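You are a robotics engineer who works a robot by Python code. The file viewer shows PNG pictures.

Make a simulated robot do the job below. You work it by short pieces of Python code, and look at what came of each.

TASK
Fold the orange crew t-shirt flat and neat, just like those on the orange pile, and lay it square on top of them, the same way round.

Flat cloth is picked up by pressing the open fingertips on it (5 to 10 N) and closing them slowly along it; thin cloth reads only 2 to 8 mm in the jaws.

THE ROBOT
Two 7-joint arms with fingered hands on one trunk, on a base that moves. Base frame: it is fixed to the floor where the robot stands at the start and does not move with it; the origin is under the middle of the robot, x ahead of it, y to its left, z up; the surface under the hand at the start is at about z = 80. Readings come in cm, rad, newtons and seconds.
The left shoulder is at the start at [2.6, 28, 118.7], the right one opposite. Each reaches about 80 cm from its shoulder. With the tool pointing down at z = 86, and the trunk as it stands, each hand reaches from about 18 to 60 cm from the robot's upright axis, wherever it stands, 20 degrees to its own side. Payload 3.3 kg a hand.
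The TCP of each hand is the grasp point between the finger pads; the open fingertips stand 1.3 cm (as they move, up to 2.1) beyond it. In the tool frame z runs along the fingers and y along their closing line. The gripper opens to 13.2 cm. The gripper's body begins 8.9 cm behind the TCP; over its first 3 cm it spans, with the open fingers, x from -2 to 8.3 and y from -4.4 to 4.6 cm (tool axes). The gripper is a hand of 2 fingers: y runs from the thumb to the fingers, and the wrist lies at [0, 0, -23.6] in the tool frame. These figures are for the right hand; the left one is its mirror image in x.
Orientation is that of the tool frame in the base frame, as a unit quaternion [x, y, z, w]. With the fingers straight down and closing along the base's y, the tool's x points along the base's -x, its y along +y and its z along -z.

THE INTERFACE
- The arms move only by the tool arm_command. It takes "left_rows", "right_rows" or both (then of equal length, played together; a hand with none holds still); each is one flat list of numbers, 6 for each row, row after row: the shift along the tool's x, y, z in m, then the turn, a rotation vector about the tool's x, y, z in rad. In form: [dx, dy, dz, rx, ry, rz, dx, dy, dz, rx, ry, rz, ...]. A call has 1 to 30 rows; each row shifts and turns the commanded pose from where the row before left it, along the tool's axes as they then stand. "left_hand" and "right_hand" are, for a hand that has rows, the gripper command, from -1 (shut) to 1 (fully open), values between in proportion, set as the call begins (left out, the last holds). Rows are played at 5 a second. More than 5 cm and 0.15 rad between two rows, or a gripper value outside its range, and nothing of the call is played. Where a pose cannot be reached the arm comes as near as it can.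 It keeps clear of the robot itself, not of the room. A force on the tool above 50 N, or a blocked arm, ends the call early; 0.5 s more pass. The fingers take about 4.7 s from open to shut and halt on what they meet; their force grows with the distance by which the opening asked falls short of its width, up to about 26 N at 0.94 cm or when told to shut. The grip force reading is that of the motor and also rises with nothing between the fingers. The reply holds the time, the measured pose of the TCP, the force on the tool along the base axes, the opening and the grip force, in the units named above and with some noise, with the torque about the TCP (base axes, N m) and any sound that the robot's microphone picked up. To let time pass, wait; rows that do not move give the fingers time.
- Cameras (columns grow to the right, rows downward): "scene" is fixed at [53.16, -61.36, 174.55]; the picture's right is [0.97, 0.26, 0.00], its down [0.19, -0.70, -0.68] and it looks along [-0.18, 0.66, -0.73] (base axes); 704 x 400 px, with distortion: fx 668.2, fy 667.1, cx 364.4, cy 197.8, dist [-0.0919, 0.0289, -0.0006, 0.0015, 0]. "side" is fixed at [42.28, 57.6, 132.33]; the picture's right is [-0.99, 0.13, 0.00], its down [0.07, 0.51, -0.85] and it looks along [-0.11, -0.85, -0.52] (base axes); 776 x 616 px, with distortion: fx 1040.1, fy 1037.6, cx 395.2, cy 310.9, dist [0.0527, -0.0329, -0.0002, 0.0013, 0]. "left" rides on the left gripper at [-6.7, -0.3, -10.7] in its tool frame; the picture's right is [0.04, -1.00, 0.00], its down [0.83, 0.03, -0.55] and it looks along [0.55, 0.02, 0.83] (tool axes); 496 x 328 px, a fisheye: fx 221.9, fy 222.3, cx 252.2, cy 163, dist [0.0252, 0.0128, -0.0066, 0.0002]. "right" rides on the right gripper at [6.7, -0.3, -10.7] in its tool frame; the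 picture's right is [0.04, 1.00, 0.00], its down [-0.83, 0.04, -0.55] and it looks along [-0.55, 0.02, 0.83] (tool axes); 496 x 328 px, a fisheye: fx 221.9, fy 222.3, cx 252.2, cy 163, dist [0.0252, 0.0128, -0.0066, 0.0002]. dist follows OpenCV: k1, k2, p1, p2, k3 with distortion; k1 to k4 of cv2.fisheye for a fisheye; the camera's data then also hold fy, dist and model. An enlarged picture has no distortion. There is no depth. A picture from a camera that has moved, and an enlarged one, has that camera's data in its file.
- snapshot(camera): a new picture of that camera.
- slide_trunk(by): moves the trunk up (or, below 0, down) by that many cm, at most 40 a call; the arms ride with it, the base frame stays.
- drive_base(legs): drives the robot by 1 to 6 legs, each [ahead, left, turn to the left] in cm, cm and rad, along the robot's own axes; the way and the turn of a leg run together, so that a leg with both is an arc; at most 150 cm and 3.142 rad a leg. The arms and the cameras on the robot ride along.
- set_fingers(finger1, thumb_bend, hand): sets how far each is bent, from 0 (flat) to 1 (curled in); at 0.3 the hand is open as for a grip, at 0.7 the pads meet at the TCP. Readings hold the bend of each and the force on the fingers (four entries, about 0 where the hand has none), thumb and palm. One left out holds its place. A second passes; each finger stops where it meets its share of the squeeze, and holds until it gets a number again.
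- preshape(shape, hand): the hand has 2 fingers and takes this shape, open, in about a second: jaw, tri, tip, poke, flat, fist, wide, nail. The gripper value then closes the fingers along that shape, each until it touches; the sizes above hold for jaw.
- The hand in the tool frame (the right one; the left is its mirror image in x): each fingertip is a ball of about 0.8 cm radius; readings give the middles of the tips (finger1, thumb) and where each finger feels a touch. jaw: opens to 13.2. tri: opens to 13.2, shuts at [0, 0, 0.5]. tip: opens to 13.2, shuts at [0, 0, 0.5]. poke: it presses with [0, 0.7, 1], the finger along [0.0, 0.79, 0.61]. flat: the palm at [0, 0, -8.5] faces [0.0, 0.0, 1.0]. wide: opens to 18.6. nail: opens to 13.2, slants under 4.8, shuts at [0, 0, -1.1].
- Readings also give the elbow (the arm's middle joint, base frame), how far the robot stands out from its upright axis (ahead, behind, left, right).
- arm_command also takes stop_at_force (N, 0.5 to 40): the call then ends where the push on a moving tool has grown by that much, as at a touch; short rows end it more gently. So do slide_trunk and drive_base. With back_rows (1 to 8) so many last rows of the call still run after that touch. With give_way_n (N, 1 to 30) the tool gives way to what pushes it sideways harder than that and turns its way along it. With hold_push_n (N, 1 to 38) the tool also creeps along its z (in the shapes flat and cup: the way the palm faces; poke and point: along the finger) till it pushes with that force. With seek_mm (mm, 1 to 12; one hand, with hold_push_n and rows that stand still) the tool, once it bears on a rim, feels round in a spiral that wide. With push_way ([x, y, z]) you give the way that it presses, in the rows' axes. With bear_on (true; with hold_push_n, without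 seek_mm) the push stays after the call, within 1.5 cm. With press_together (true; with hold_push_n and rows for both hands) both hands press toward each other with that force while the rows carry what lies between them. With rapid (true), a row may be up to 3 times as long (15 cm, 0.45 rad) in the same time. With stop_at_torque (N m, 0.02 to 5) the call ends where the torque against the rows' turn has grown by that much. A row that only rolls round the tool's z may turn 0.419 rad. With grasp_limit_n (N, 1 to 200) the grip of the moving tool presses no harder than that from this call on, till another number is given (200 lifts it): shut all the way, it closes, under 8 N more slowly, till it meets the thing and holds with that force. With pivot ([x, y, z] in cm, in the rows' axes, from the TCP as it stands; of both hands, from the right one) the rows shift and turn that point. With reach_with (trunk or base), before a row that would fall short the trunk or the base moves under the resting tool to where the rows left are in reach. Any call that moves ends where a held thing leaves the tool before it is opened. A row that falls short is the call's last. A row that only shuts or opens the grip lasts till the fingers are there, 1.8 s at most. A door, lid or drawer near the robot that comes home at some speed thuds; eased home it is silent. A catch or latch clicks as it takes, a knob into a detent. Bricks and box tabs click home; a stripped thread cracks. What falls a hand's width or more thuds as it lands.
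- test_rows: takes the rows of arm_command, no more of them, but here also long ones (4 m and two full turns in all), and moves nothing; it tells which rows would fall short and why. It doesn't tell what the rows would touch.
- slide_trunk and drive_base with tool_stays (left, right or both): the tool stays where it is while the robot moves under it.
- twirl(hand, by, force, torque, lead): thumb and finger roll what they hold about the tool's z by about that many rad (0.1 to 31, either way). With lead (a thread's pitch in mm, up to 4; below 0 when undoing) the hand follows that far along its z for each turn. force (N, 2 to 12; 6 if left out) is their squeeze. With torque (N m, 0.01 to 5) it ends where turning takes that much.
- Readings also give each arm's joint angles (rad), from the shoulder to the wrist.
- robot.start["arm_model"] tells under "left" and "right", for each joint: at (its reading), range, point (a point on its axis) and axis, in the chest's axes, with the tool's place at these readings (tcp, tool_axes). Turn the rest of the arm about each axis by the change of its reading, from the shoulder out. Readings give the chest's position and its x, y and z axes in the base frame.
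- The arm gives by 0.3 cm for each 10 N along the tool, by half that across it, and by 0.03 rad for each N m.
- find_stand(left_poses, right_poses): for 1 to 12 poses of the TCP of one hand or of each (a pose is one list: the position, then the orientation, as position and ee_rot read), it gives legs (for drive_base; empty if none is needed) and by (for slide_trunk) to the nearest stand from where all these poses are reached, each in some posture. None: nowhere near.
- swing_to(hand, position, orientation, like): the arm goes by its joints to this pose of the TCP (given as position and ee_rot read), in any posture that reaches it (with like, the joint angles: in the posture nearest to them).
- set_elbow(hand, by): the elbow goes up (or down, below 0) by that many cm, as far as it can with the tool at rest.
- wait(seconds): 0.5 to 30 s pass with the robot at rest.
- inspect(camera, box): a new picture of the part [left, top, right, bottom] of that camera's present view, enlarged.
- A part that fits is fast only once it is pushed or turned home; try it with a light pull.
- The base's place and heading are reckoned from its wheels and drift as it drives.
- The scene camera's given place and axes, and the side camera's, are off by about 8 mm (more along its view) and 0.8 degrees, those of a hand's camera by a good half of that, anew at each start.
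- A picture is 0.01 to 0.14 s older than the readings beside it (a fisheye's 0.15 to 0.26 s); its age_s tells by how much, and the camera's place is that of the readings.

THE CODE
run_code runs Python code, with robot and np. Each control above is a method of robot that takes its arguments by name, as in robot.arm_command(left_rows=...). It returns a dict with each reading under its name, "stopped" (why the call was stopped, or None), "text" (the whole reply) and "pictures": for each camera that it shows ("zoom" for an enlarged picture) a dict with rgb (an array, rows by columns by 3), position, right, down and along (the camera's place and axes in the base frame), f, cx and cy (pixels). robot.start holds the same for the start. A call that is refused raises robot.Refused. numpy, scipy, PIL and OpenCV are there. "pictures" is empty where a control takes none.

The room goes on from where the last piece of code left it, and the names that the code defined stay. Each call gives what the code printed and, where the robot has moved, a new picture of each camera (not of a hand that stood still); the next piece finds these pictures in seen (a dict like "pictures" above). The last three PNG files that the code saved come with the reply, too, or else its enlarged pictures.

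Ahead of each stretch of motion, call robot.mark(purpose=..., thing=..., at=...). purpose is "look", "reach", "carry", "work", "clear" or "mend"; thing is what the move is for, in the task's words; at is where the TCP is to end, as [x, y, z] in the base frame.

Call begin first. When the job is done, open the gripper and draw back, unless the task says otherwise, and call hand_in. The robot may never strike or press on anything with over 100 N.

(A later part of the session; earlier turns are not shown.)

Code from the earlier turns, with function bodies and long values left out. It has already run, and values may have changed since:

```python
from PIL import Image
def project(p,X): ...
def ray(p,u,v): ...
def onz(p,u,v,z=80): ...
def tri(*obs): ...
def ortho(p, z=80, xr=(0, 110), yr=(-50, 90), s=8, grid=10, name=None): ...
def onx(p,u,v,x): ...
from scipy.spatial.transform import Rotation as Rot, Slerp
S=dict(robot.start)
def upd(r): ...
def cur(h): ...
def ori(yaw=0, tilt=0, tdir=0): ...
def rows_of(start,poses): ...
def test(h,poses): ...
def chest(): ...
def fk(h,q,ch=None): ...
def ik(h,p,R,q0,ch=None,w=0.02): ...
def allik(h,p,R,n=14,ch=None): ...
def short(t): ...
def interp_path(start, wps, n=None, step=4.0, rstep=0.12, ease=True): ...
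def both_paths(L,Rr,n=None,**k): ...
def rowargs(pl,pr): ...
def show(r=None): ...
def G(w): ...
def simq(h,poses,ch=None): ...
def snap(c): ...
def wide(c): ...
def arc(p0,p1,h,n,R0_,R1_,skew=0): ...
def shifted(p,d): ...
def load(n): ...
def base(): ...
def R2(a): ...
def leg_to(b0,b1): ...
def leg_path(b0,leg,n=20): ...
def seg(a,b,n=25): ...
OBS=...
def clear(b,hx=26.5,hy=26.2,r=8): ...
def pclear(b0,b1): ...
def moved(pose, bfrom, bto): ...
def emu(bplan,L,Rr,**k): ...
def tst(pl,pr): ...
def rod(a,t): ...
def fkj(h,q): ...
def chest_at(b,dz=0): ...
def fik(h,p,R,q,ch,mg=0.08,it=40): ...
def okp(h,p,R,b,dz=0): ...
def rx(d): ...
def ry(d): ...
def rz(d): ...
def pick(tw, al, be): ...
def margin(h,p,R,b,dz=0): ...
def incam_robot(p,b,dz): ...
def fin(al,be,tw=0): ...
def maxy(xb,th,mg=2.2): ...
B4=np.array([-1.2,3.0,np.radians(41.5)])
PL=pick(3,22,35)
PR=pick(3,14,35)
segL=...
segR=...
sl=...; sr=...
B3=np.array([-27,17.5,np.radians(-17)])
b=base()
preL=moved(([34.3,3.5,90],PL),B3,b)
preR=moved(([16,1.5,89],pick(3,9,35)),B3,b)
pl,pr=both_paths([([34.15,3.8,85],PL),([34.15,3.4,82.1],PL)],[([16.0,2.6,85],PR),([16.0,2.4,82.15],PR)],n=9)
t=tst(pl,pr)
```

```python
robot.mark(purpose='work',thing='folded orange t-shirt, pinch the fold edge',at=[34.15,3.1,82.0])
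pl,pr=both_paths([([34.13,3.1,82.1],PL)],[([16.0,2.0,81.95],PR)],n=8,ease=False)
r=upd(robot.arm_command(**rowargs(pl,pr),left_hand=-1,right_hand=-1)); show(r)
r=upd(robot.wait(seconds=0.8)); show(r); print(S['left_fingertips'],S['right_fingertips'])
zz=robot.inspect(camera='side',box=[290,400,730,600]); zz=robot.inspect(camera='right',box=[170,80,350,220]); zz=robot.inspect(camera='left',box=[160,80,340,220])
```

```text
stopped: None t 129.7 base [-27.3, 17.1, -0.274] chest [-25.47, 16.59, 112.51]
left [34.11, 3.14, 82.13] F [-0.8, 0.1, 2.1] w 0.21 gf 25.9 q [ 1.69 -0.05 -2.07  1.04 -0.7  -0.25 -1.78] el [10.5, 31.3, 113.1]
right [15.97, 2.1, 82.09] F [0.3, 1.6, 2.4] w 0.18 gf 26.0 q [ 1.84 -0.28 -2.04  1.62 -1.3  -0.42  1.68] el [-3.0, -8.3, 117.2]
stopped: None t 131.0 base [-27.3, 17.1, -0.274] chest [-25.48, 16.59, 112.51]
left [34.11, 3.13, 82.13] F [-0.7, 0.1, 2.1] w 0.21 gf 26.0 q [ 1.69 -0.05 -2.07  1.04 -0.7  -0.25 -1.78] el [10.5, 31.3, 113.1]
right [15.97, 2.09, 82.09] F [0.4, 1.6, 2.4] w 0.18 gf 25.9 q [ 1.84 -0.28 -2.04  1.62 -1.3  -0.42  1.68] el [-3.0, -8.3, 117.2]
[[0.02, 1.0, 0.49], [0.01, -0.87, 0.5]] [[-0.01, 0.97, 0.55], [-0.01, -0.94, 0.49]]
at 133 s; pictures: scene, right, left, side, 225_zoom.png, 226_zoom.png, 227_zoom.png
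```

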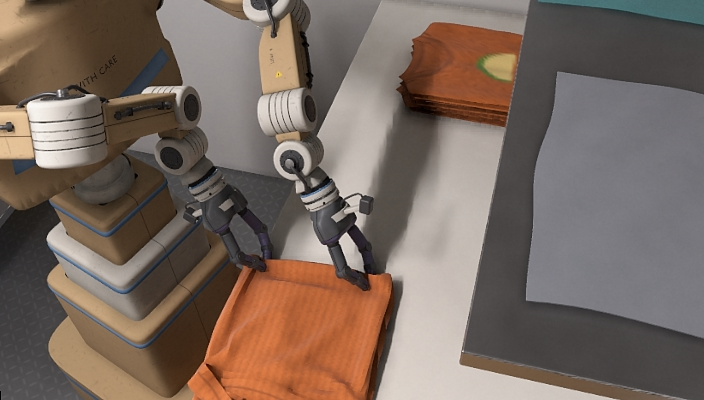

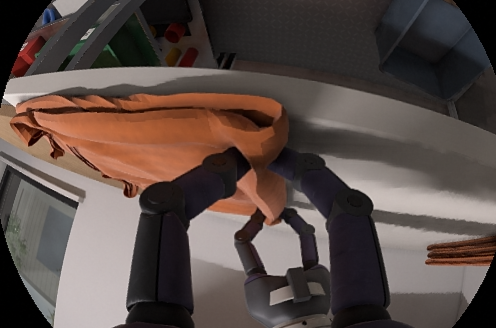

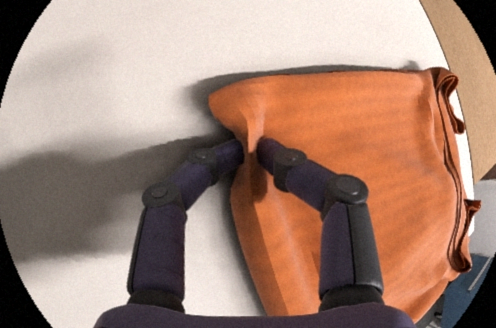

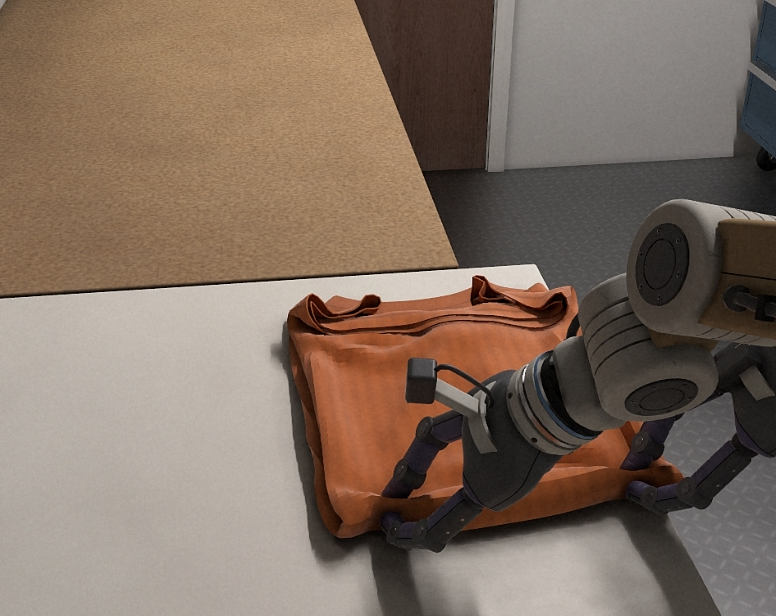

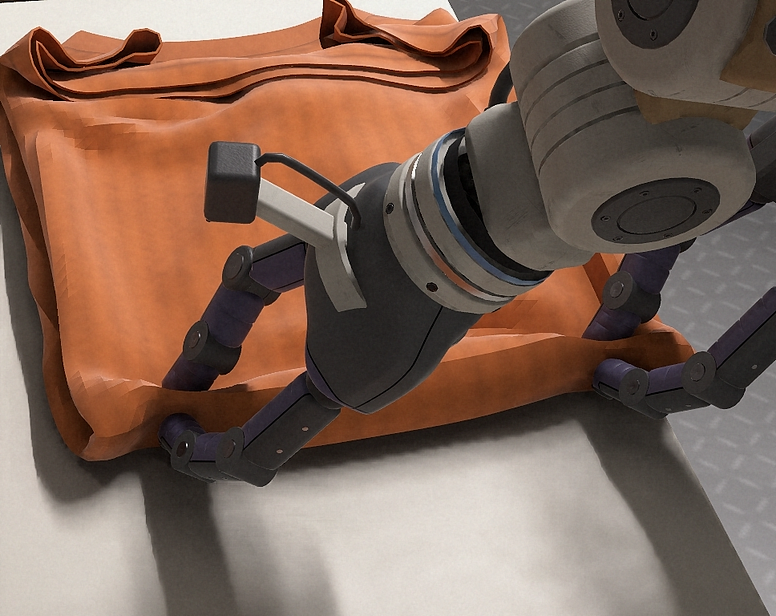

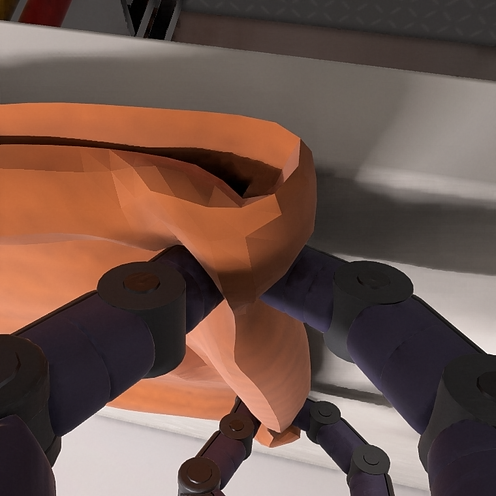

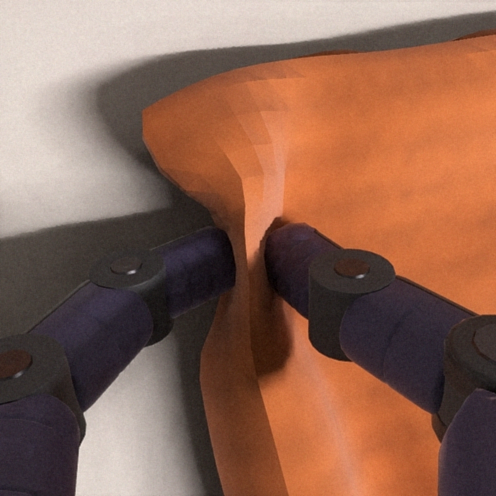

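```python
HL=pick(3,25,42); HR=pick(3,10,42)
pl,pr=both_paths([([34.3,2.5,92],PL),([33.5,4.5,107],pick(3,24,39)),([32.5,7.5,119],HL)],[([16.15,1.45,92],PR),([15.35,3.45,107],pick(3,12,39)),([14.35,6.45,119],HR)],n=20); t=tst(pl,pr); print(t)
if t[0].startswith('every'):
    robot.mark(purpose='carry',thing='folded orange t-shirt, to the orange pile',at=[42,68.5,89])
    r=upd(robot.arm_command(**rowargs(pl,pr))); show(r)
```

```text
['every row is in reach']
stopped: None t 137.3 base [-27.3, 17.1, -0.274] chest [-25.51, 16.6, 112.58]
left [32.43, 7.55, 118.96] F [-0.5, -0.5, -0.5] w 0.21 gf 25.9 q [ 2.4   0.07 -1.81  1.07 -1.16  0.18 -1.86] el [4.1, 36.6, 132.6]
right [14.46, 6.36, 118.88] F [0.8, 1.1, -1.9] w 0.17 gf 26.0 q [ 2.77 -0.19 -1.77  1.38 -1.32  0.43  1.35] el [-17.9, -6.2, 138.0]
at 138 s; pictures: scene, right, left, side
```

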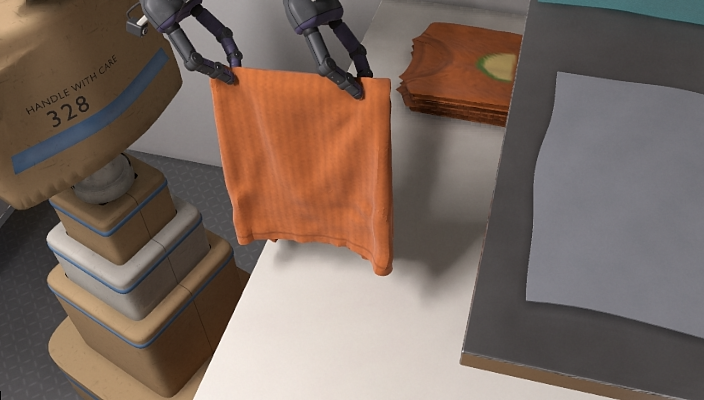

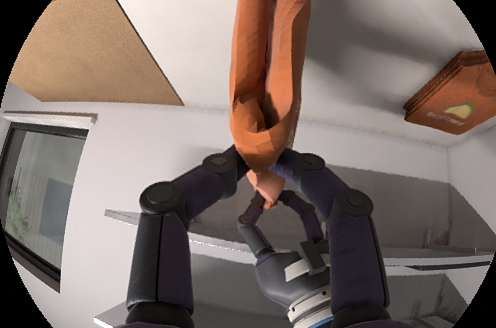

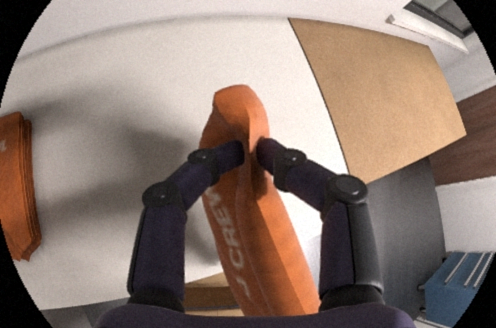

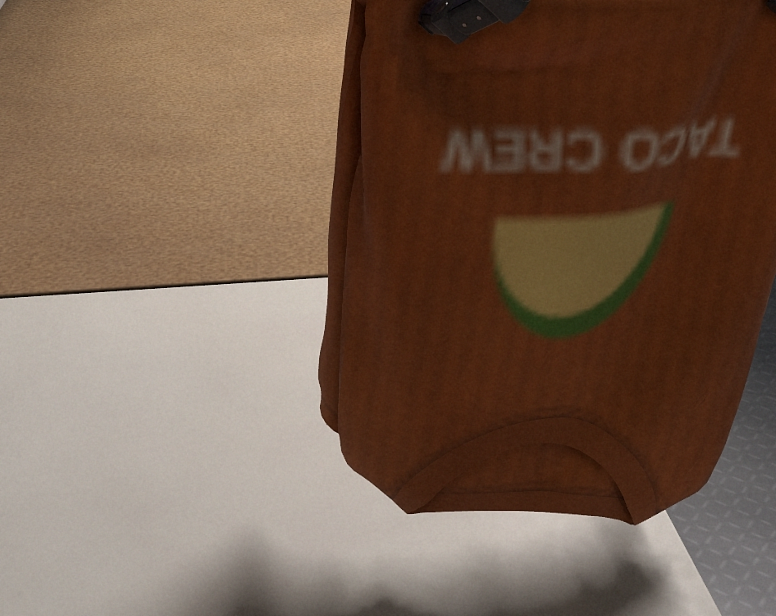

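```python
B4a=B4+[-33.5,0,0]; print(pclear(base(),B4a))
r=upd(robot.drive_base(legs=[leg_to(base(),B4a)])); show(r)
wl=wide('left'); wr=wide('right')
```

```text
{'bin': 3.1, 'leg': 30.6}
stopped: None t 141.1 base [-34.86, 2.76, 0.729] chest [-33.4, 3.88, 112.59]
left [5.24, 48.04, 118.91] F [0.0, -0.8, -0.7] w 0.23 gf 26.6 q [ 2.39  0.07 -1.81  1.07 -1.16  0.18 -1.86] el [-34.4, 39.6, 132.5]
right [-3.35, 32.2, 118.83] F [-0.6, 1.3, -1.8] w 0.16 gf 26.5 q [ 2.76 -0.18 -1.76  1.39 -1.32  0.43  1.36] el [-9.8, -1.9, 137.9]
at 143 s; pictures: scene, right, left, side, 233_zoom.png, 234_zoom.png
```

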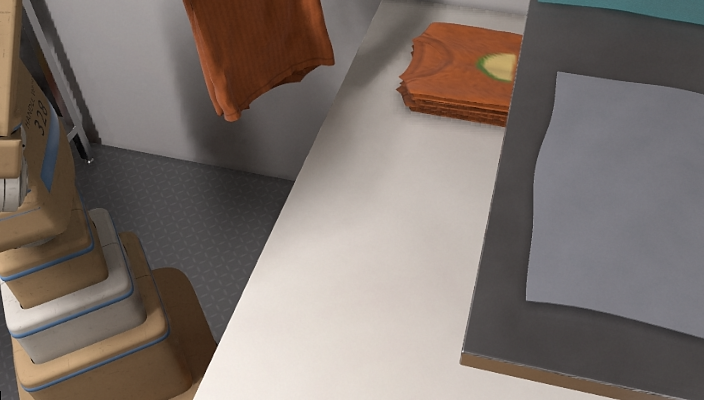

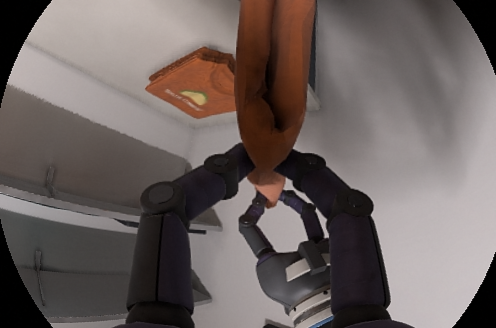

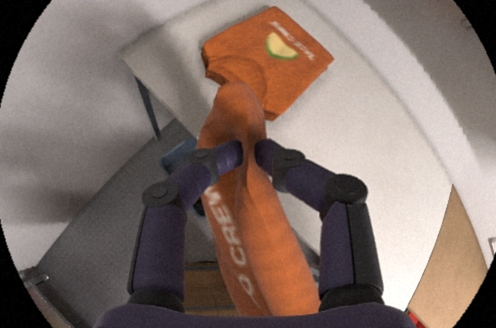

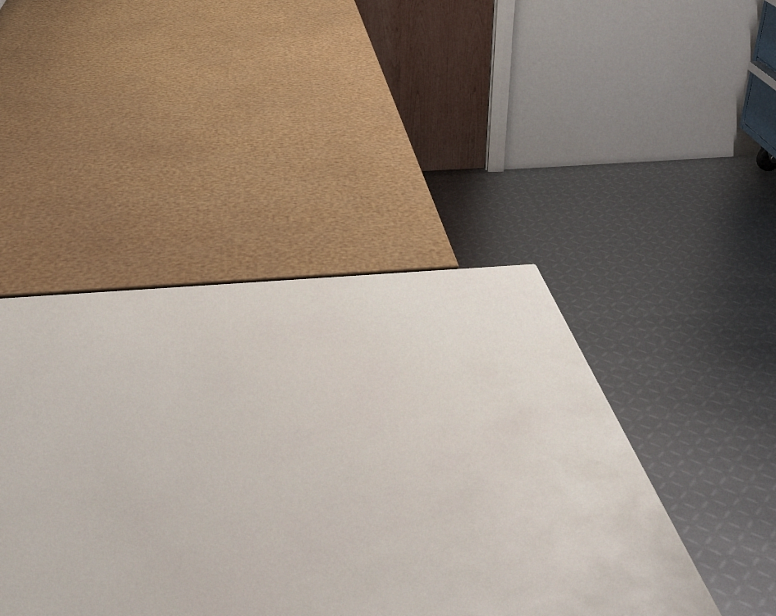

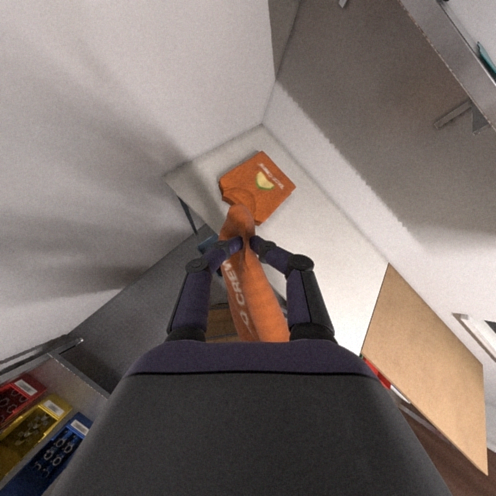

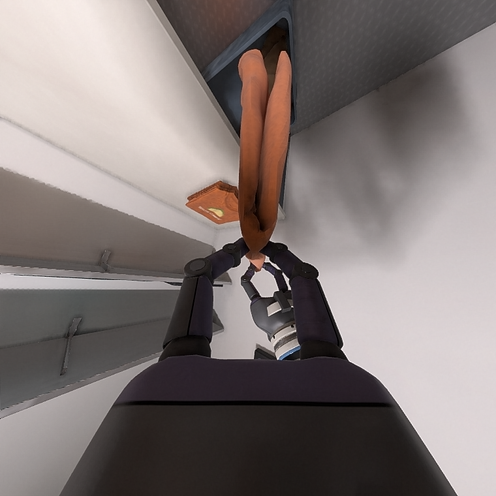

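```python
zp=robot.inspect(camera='left',box=[110,0,350,130])['pictures']['zoom']
ortho(zp,z=85,xr=(10,70),yr=(40,95),s=14,grid=5,name='a.png')
zq=robot.inspect(camera='right',box=[130,30,260,130])['pictures']['zoom']
ortho(zq,z=85,xr=(10,70),yr=(40,95),s=14,grid=5,name='b.png')
im=ortho(wr,z=20,xr=(-20,50),yr=(10,90),s=9,grid=10); Image.fromarray(np.clip(im.astype(float)*1.6,0,255).astype(np.uint8)).save('c.png')
print(onz(seen['left'],120,53,80),onz(seen['left'],200,147,80),onz(wr,147,5,80),onz(wr,235,130,80))
```

```text
[15.28366349 91.57430302 80.        ] [12.96164701 56.17889469 80.        ] [14.1738723  16.15639107 80.        ] [12.13631696 37.26056313 80.        ]
at 144 s; pictures: a.png, b.png, c.png
```

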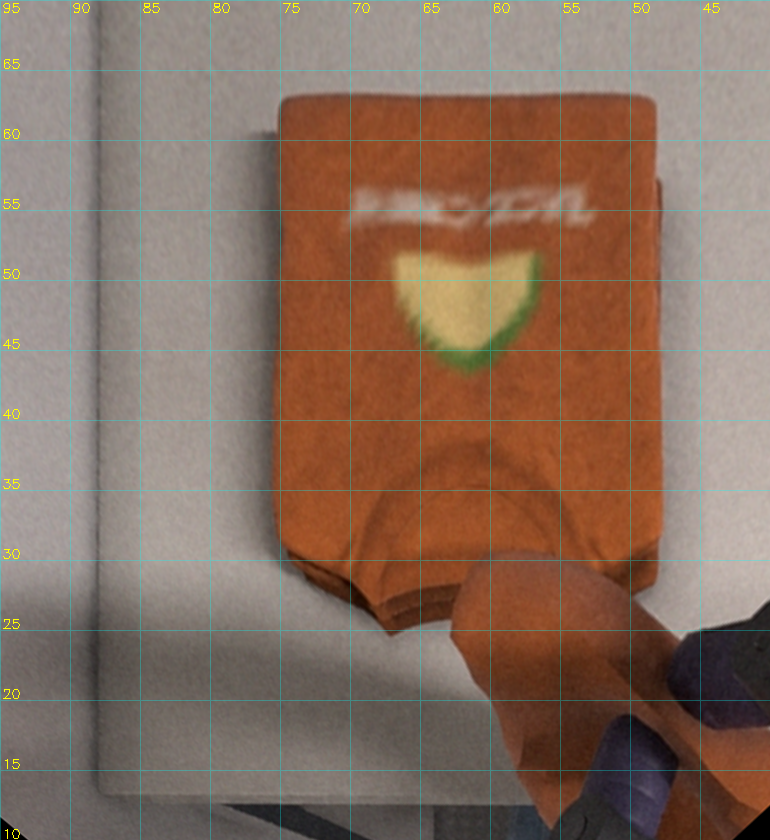

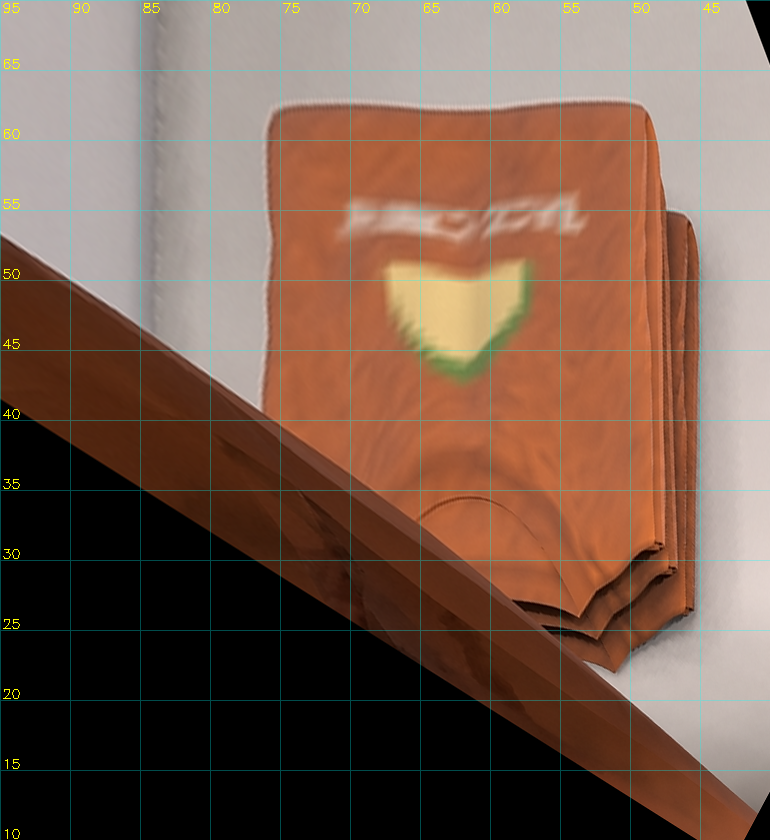

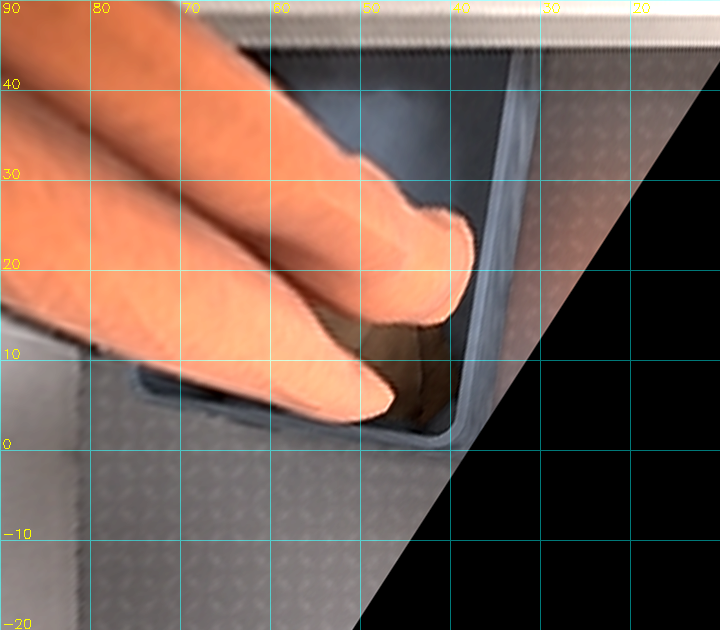

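```python
OBS['bin']=np.r_[seg([0.5,38.5],[44,32.3],40),seg([0.5,38.5],[6,75])]
b=base(); B4=np.array([-1.3,2.76,b[2]]); print(clear(B4),pclear(b,B4))
FL=fin(35,36); FR=fin(15,50)
tl_=moved(([41,69.8,95],FL),B4,b); tr_=moved(([41,51.6,95],FR),B4,b)
cl=cur('left')[0]; cr=cur('right')[0]
# keep the hands 18.2 cm apart on the way
def pair_path(n):
    c0=(cl+cr)/2; c1=(tl_[0]+tr_[0])/2; a0=np.arctan2(*(cl-cr)[[1,0]]); a1=np.pi/2
    d0=np.linalg.norm((cl-cr)[:2]); L=[];R_=[]
    sL=Slerp([0,1],Rot.concatenate([cur('left')[1],tl_[1]])); sR=Slerp([0,1],Rot.concatenate([cur('right')[1],tr_[1]]))
    for s in np.linspace(0,1,n+1)[1:]:
        e=s*s*(3-2*s); c=c0+(c1-c0)*e; a=a0+(a1-a0)*e; d=(d0+(18.2-d0)*e)/2*np.array([np.cos(a),np.sin(a),0])
        L.append((c+d,sL(e))); R_.append((c-d,sR(e)))
    return L,R_
pl,pr=pair_path(18); t=tst(pl,pr); print(t)
low=[moved(([41,69.8,88.5],FL),B4,b)],[moved(([41,51.6,88.5],FR),B4,b)]
print(tst(pl+interp_path(pl[-1],low[0],n=3),pr+interp_path(pr[-1],low[1],n=3)))
```

```text
{'bin': 1.762595494142154, 'leg': 10.210332484225585} {'bin': 1.8, 'leg': 10.2}
['every row is in reach']
['every row is in reach']
at 144 s; pictures: scene, side
```

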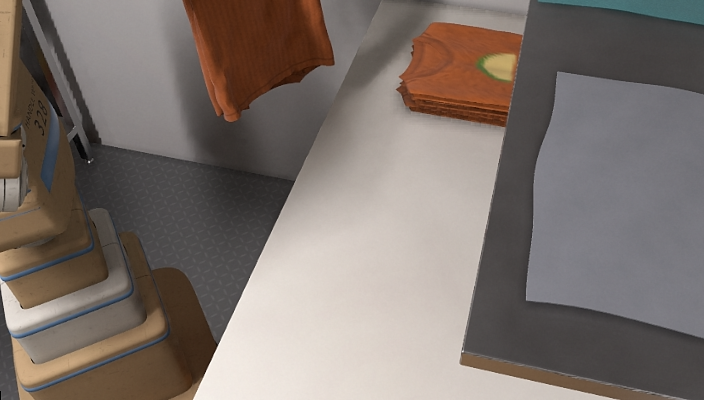

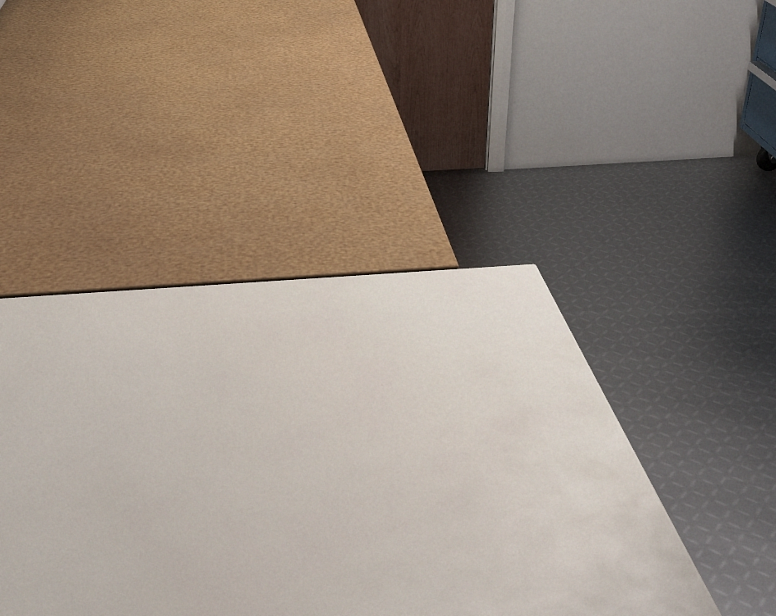

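```python
r=upd(robot.arm_command(**rowargs(pl,pr))); show(r)
if r['stopped'] is None:
    r=upd(robot.drive_base(legs=[leg_to(base(),B4+[-6,0,0])],stop_at_force=8)); show(r)
```

```text
stopped: None t 148.8 base [-34.85, 2.76, 0.727] chest [-33.23, 4.03, 112.53]
left [7.77, 69.97, 94.98] F [0.3, -1.0, -0.4] w 0.22 gf 26.1 q [ 1.72 -0.07 -2.29  0.24 -0.63  0.3  -1.76] el [-26.4, 42.0, 113.7]
right [7.57, 51.62, 95.05] F [-0.1, 1.6, -1.6] w 0.14 gf 26.0 q [ 1.89 -0.24 -2.09  0.92 -0.59 -0.09  0.62] el [0.5, 8.9, 118.5]
stopped: None t 155.3 base [-6.55, 3.68, 0.731] chest [-5.6, 4.44, 112.53]
left [34.91, 70.65, 94.94] F [-0.1, -1.0, -0.2] w 0.22 gf 25.6 q [ 1.72 -0.06 -2.29  0.24 -0.64  0.3  -1.76] el [0.9, 42.5, 113.7]
right [34.83, 52.28, 95.09] F [-0.6, 1.5, -1.6] w 0.14 gf 25.6 q [ 1.89 -0.24 -2.09  0.92 -0.59 -0.09  0.62] el [28.1, 9.5, 118.6]
at 156 s; pictures: scene, right, left, side
```

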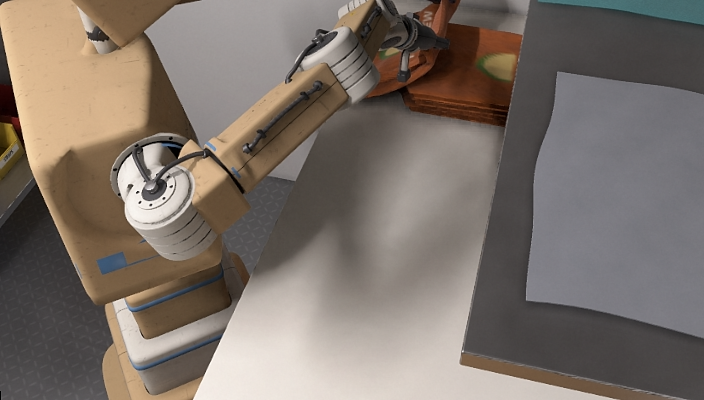

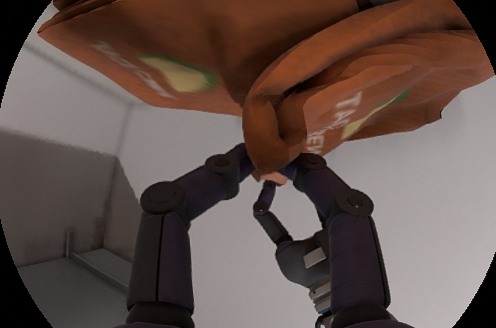

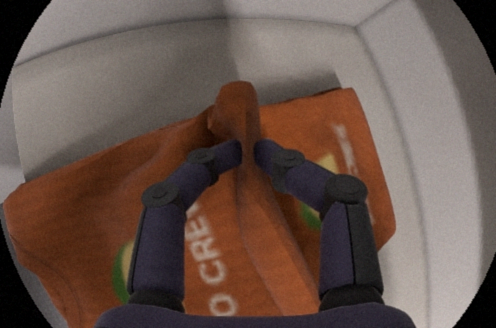

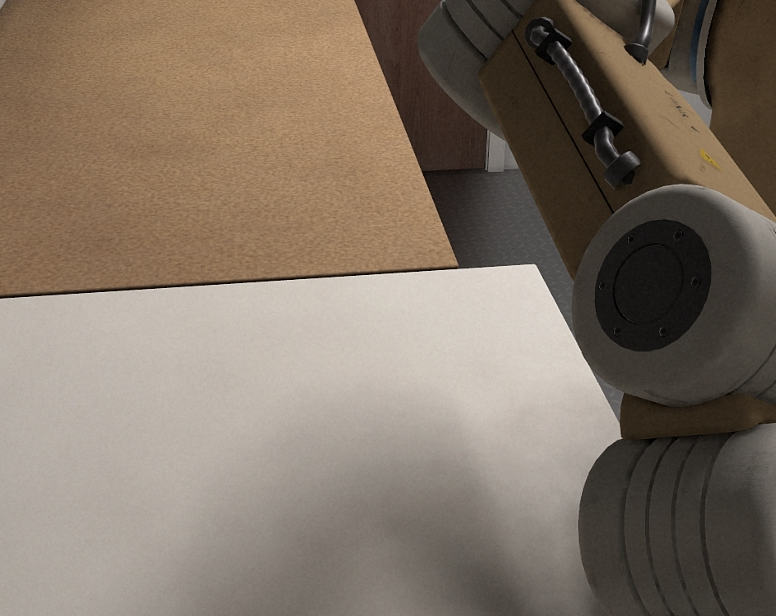

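```python
pl,pr=both_paths([(cur('left')[0]+[0,-0.2,-5.2],cur('left')[1])],[(cur('right')[0]+[0.1,0,-5.3],cur('right')[1])],n=6); t=tst(pl,pr); print(t)
if t[0].startswith('every'):
    r=upd(robot.arm_command(**rowargs(pl,pr),stop_at_force=6)); show(r)
    B4=np.array([-1.4,2.9,base()[2]]); print(clear(B4))
    r=upd(robot.drive_base(legs=[leg_to(base(),B4)],stop_at_force=8)); show(r)
    wl=wide('left'); ortho(wl,z=86,xr=(0,70),yr=(40,95),s=12,grid=5,name='a.png')
    Image.fromarray(robot.inspect(camera='scene',box=[330,0,530,140])['pictures']['zoom']['rgb']).save('b.png')
```

```text
['every row is in reach']
stopped: None t 158.4 base [-6.56, 3.68, 0.731] chest [-5.65, 4.39, 112.51]
left [34.89, 70.42, 89.83] F [0.5, -0.8, 1.5] w 0.22 gf 25.9 q [ 1.64 -0.04 -2.3   0.28 -0.55  0.22 -1.72] el [0.6, 43.0, 111.2]
right [34.88, 52.26, 89.81] F [-0.4, 1.1, -0.5] w 0.15 gf 25.6 q [ 1.74 -0.24 -2.07  0.87 -0.54 -0.18  0.53] el [28.5, 9.9, 114.6]
{'bin': 1.6412306171806197, 'leg': 10.359923715935889}
stopped: None t 160.4 base [-1.64, 2.48, 0.737] chest [-0.56, 3.59, 112.51]
left [39.91, 69.61, 89.8] F [-0.3, -0.8, 0.4] w 0.22 gf 26.1 q [ 1.64 -0.04 -2.3   0.29 -0.55  0.21 -1.72] el [5.6, 42.2, 111.2]
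right [39.93, 51.5, 89.84] F [-0.9, 1.5, -1.1] w 0.15 gf 25.9 q [ 1.74 -0.24 -2.07  0.87 -0.54 -0.18  0.53] el [33.6, 9.1, 114.6]
at 161 s; pictures: scene, right, left, side, a.png, b.png
```

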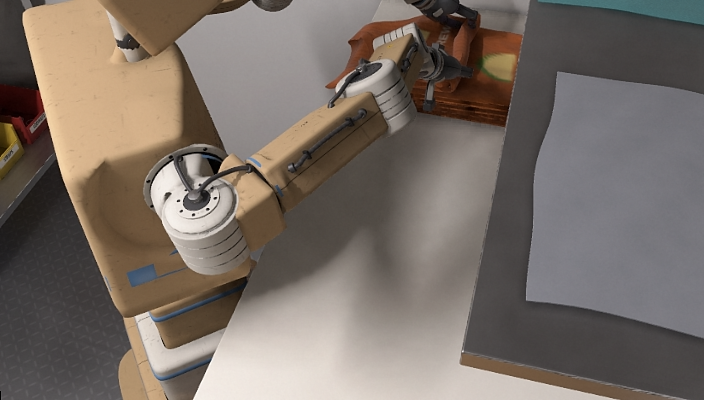

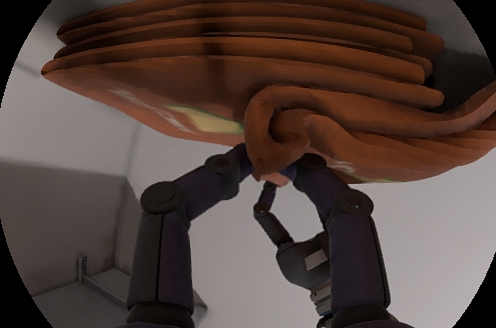

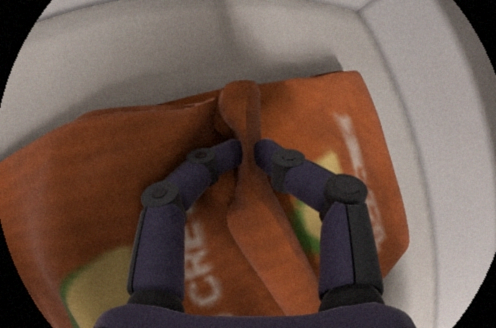

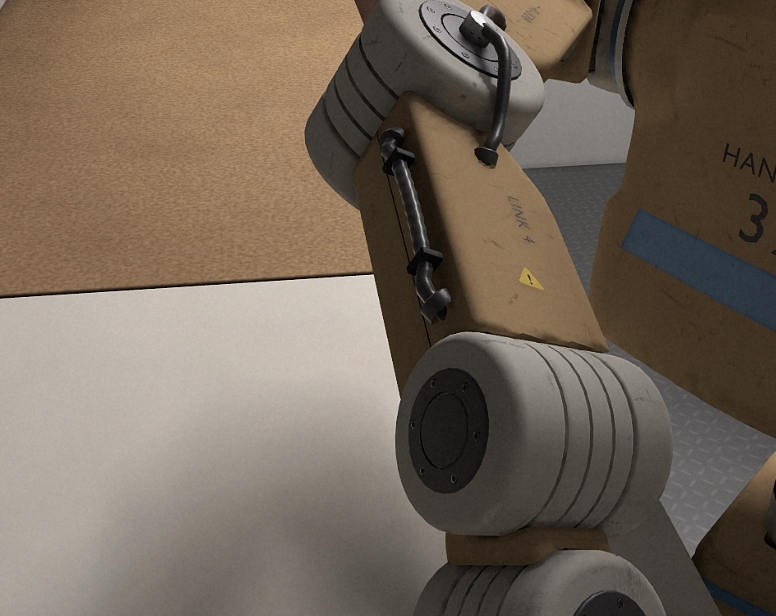

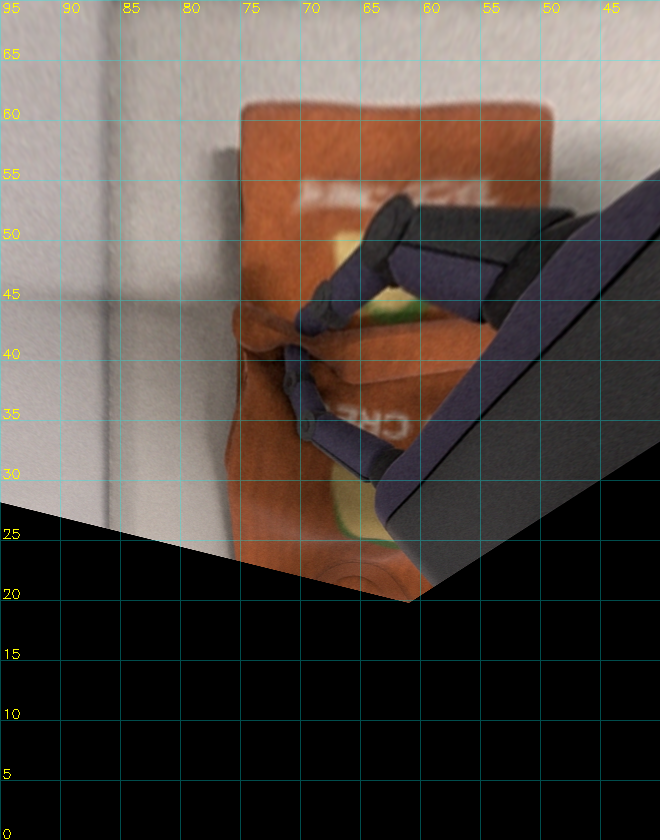

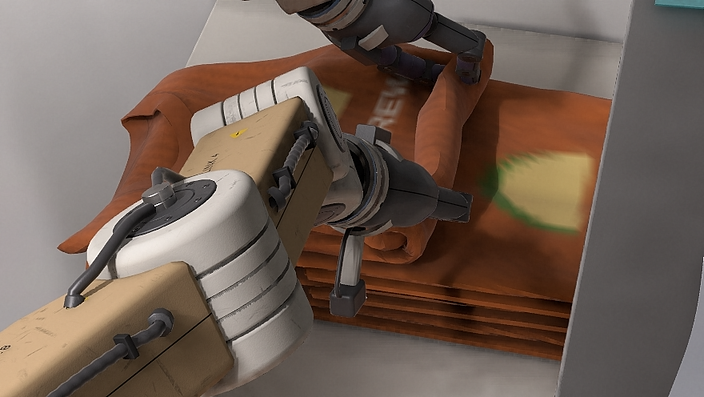

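```python
robot.mark(purpose='reach',thing='folded orange t-shirt, middle of the fold edge',at=[40.6,61.5,89.8])
Rl=cur('left')[1]
pl=[(np.array(p),Rl) for p in ([39.95,69.5,89.9],[40.1,69.3,90.1],[40.3,69.0,90.4],[40.5,68.6,90.7],[40.7,68.2,91.0],[40.8,67.8,91.2],[40.8,67.4,91.3])]
t=tst(pl,None); print(t)
pl2=pl+interp_path(pl[-1],[([40.6,61.5,90.3],Rl)],n=4); print(tst(pl2,None))
if t[0].startswith('every'):
    r=upd(robot.arm_command(**rowargs(pl,None),left_hand=G(4.2),stop_at_force=6)); show(r)
    zz=robot.inspect(camera='scene',box=[380,0,530,130]); zz=robot.inspect(camera='right',box=[170,60,370,240])
```

```text
['every row is in reach']
['every row is in reach']
stopped: None t 162.7 base [-1.66, 2.48, 0.737] chest [-0.52, 3.6, 112.45]
left [40.75, 67.39, 91.36] F [0.2, -0.5, 0.6] w 4.35 gf 0.0 q [ 1.7   0.01 -2.05  0.45 -0.67  0.01 -1.85] el [5.0, 43.1, 113.4]
right [39.93, 51.51, 89.82] F [-0.9, 1.2, -1.1] w 0.15 gf 26.1 q [ 1.75 -0.24 -2.07  0.87 -0.54 -0.18  0.53] el [33.6, 9.1, 114.6]
at 163 s; pictures: scene, left, side, 253_zoom.png, 254_zoom.png
```

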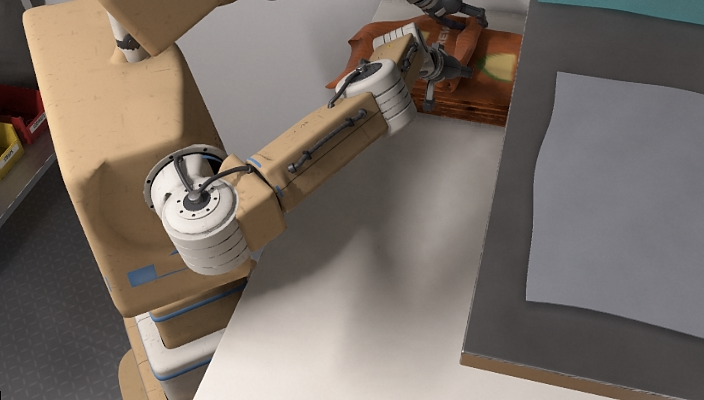

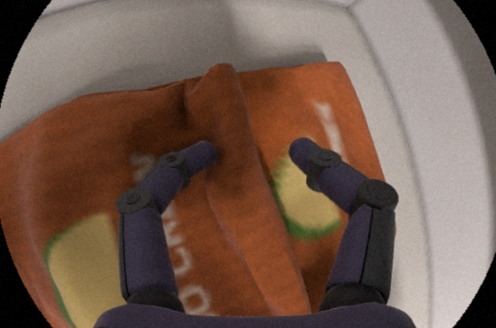

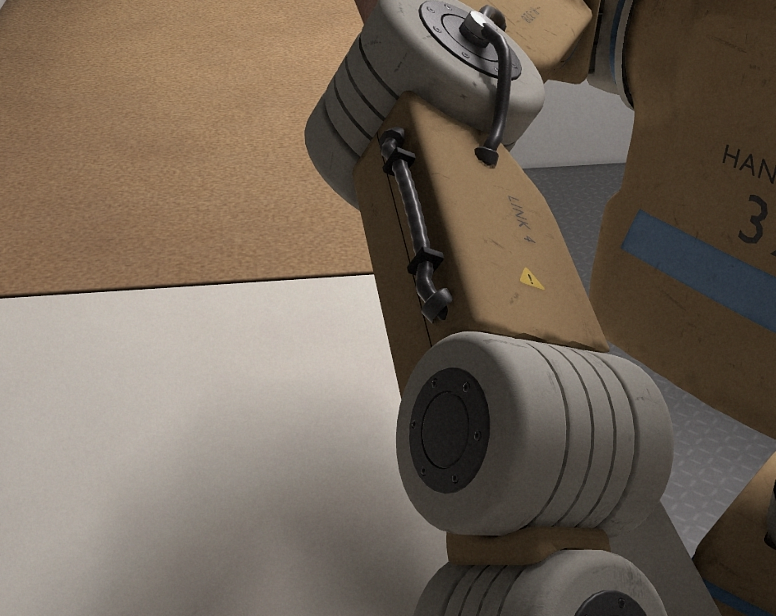

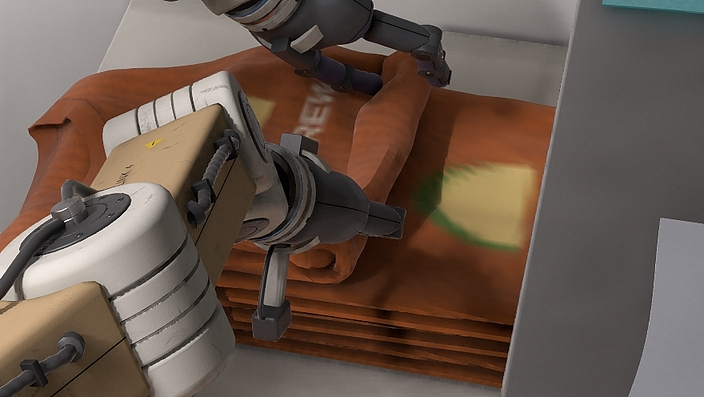

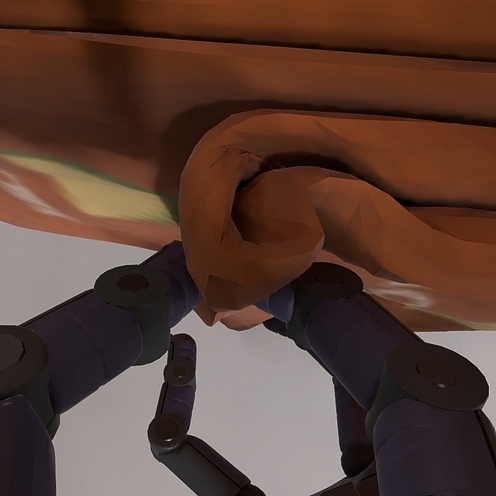

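```python
b=base()
def okc(h,p,R,b,q0=None):
    q,n,ps=fik(h,p,R,np.array(S[h+'_joint angles']) if q0 is None else q0,chest_at(b)); return n<0.3
for be in (50,60,70):
    print(be,[(al,max([x for x in range(38,50) if okc('right',[x,51.5,88.3],fin(al,be),b)],default=None)) for al in (15,5,-5,-15,-25)])
for th,yb in ((10,4),(0,6.5),(-10,7),(-20,7)):
    bb=[-1.5,yb,np.radians(th)]; out=[]
    for nm,R in(('a0b50',fin(0,50)),('a15b40',fin(15,40)),('fork35',ori(0,35,0)),('fork45',ori(0,45,0)),('fork55',ori(0,55,0))):
        out.append((nm,[max([x for x in range(40,70) if okp('left',[x,y,87.5],R,bb)],default=None) for y in (62,71)]))
    print(th,yb,clear(bb),out)
```

```text
50 [(15, 46), (5, 45), (-5, 42), (-15, None), (-25, None)]
60 [(15, 49), (5, 49), (-5, 45), (-15, 40), (-25, None)]
70 [(15, 49), (5, 49), (-5, 46), (-15, 41), (-25, None)]
10 4 {'bin': 3.388928846247069, 'leg': 11.625870163437735} [('a0b50', [None, 43]), ('a15b40', [53, 50]), ('fork35', [57, 50]), ('fork45', [60, 53]), ('fork55', [62, 55])]
0 6.5 {'bin': 3.3366177512577746, 'leg': 11.8} [('a0b50', [None, 49]), ('a15b40', [58, 56]), ('fork35', [63, 57]), ('fork45', [66, 60]), ('fork55', [68, 62])]
-10 7 {'bin': 5.168740575218415, 'leg': 9.423735194697915} [('a0b50', [None, 53]), ('a15b40', [63, 60]), ('fork35', [67, 61]), ('fork45', [69, 64]), ('fork55', [69, 66])]
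-20 7 {'bin': 4.084357841407453, 'leg': 7.988496494505432} [('a0b50', [None, 57]), ('a15b40', [67, 64]), ('fork35', [69, 59]), ('fork45', [69, 67]), ('fork55', [69, 69])]
at 163 s; pictures: none, as the robot has not moved
```

```python
print(base(), cur('left')[0], cur('right')[0])
robot.inspect(camera='scene', box=[330,0,630,170])
```

```text
[-1.66   2.48   0.737] [40.75 67.39 91.36] [39.93 51.51 89.82]
at 163 s; pictures: 256_zoom.png
```

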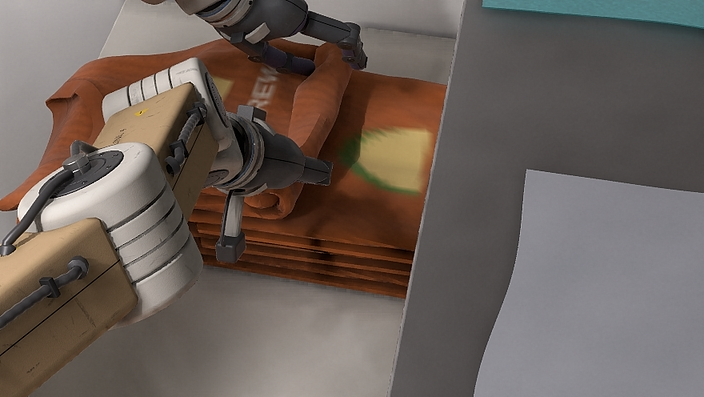

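```python
a=wide('left'); b=wide('right'); c=snap('scene')
show()
Image.fromarray(a['rgb']).save('a.png');Image.fromarray(b['rgb']).save('b.png');Image.fromarray(c['rgb']).save('c.png')
print(S['text'])
```

```text
stopped: None t 162.7 base [-1.66, 2.48, 0.737] chest [-0.52, 3.6, 112.45]
left [40.75, 67.39, 91.36] F [0.2, -0.5, 0.6] w 4.35 gf 0.0 q [ 1.7   0.01 -2.05  0.45 -0.67  0.01 -1.85] el [5.0, 43.1, 113.4]
right [39.93, 51.51, 89.82] F [-0.9, 1.2, -1.1] w 0.15 gf 26.1 q [ 1.75 -0.24 -2.07  0.87 -0.54 -0.18  0.53] el [33.6, 9.1, 114.6]
time_s: 162.7
left_position: [40.75, 67.39, 91.36]
left_ee_rot: [-0.578, 0.705, 0.007, 0.41]
left_contact_force: [0.2, -0.5, 0.6]
left_wrist_torque: [0.01, 0.09, 0.08]
left_gripper_width: 4.35
left_gripper_force: 0.0
left_shape: jaw
left_bend: [0.57, 0.57]
left_finger forces: [0.0, 0.1, 0.0, 0.0, 0.0, 0.0]
left_fingertips: [[0.02, 2.93, 0.56], [-0.05, -3.02, 0.48]]
left_joint angles: [1.698, 0.007, -2.049, 0.454, -0.672, 0.01, -1.85]
left_elbow: [5.0, 43.1, 113.4]
right_position: [39.93, 51.51, 89.82]
right_ee_rot: [-0.598, 0.672, 0.214, 0.38]
right_contact_force: [-0.9, 1.2, -1.1]
right_wrist_torque: [0.03, 0.03, -0.09]
right_gripper_width: 0.15
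right_gripper_force: 26.1
right_shape: jaw
right_bend: [0.68, 0.7]
right_finger forces: [0.0, 0.1, 0.0, 0.0, 0.0, 0.1]
right_fingertips: [[-0.03, 1.12, 0.56], [-0.01, -0.73, 0.39]]
right_joint angles: [1.747, -0.243, -2.072, 0.871, -0.538, -0.178, 0.532]
right_elbow: [33.6, 9.1, 114.6]
left joints allow a turn about the tool's z of: [1.571, -6.283]
trunk travel left (down, up): [-40.7, 35.4]
robot x, y, heading: [-1.66, 2.48, 0.737]
stands out: [78.0, 30.0, 34.0, 34.0]
chest position: [-0.52, 3.6, 112.45]
chest axes: [[0.7411, 0.6692, -0.0546], [-0.6702, 0.7422, -0.0008], [0.04, 0.0372, 0.9985]]
at 163 s; pictures: a.png, b.png, c.png
```

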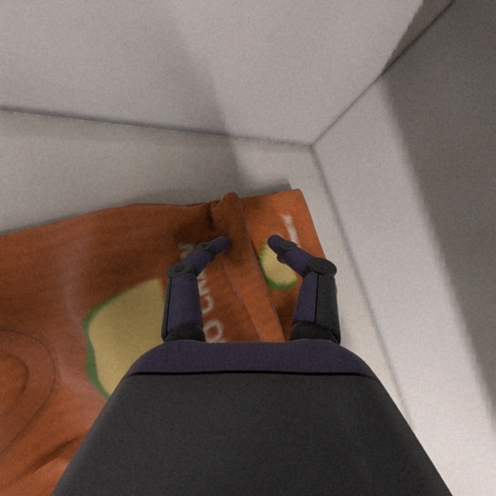

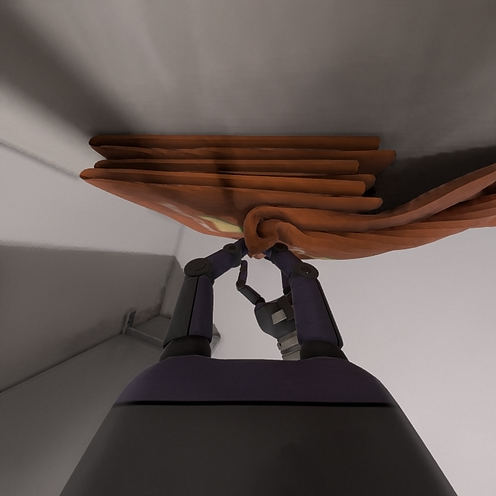

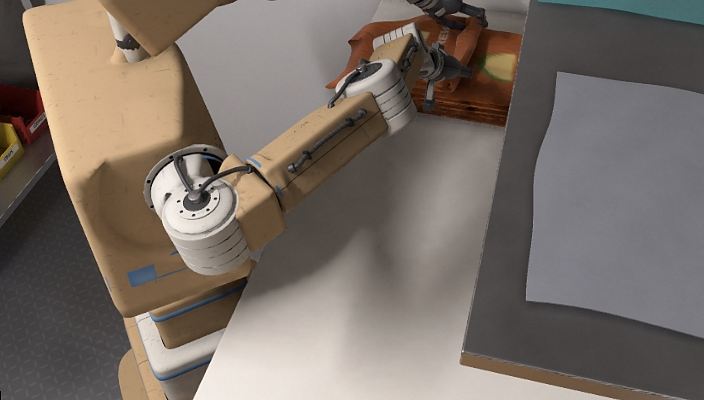

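```python
z=robot.inspect(camera='right',box=[200,90,380,210])['pictures']['zoom']
Image.fromarray(z['rgb'][::-1,::-1]).save('a.png')
z2=robot.inspect(camera='scene',box=[400,5,500,95])['pictures']['zoom']
Image.fromarray(z2['rgb']).save('b.png')
z3=robot.inspect(camera='left',box=[170,110,340,260])['pictures']['zoom']
Image.fromarray(z3['rgb']).save('c.png')
print(z['position'],z['along'],z3['position'],z3['along'])
```

```text
[37.44 39.21 91.44] [ 0.1882  0.9773 -0.0969] [ 34.85  67.44 102.46] [ 0.4593 -0.0372 -0.8876]
at 163 s; pictures: a.png, b.png, c.png
```

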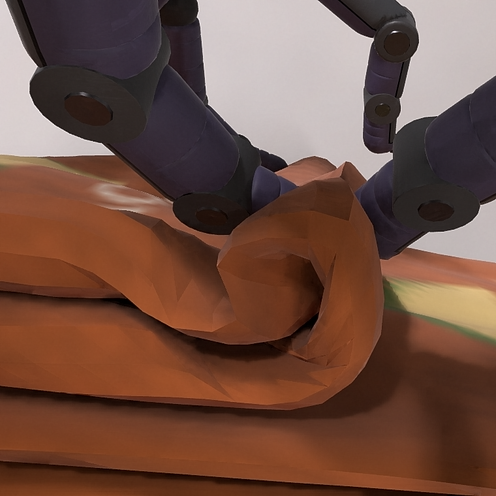

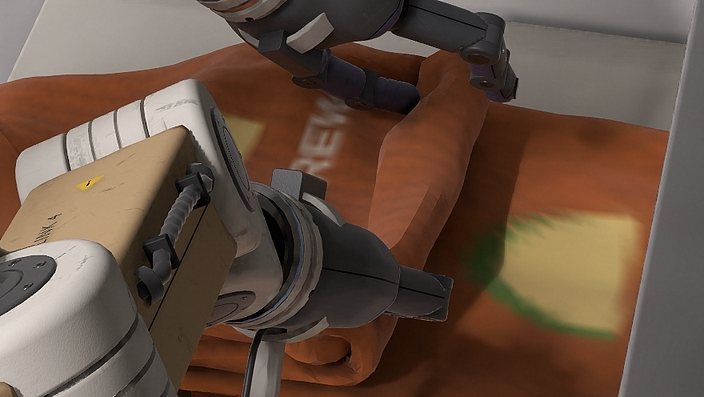

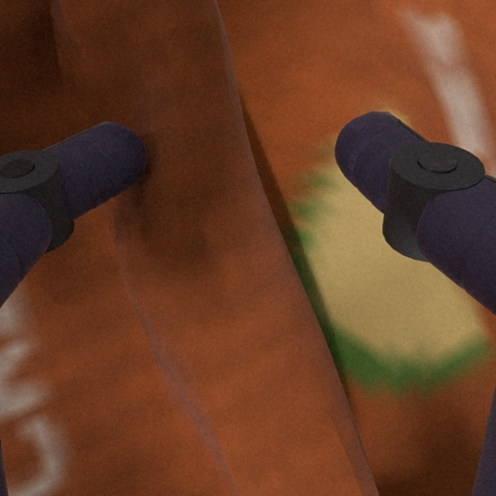

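```python
i1=ortho(a,90,(25,55),(48,82),s=18,grid=5,name='a.png')
i2=ortho(a,83,(0,70),(40,90),s=11,grid=5,name='b.png')
for h in('left','right'):
    p,R=cur(h); print(h,[np.round(p+R.apply(t),2) for t in S[h+'_fingertips']], np.round(R.as_matrix(),2).T)
```

```text
left [array([38.66, 68.62, 89.62]), array([43.5 , 66.66, 92.47])] [[ 0.01 -0.81 -0.59]
 [-0.82  0.33 -0.46]
 [ 0.57  0.48 -0.66]]
right [array([38.99, 52.16, 89.31]), array([40.74, 51.67, 89.71])] [[ 0.   -0.64 -0.77]
 [-0.97  0.19 -0.17]
 [ 0.25  0.74 -0.62]]
at 163 s; pictures: a.png, b.png
```

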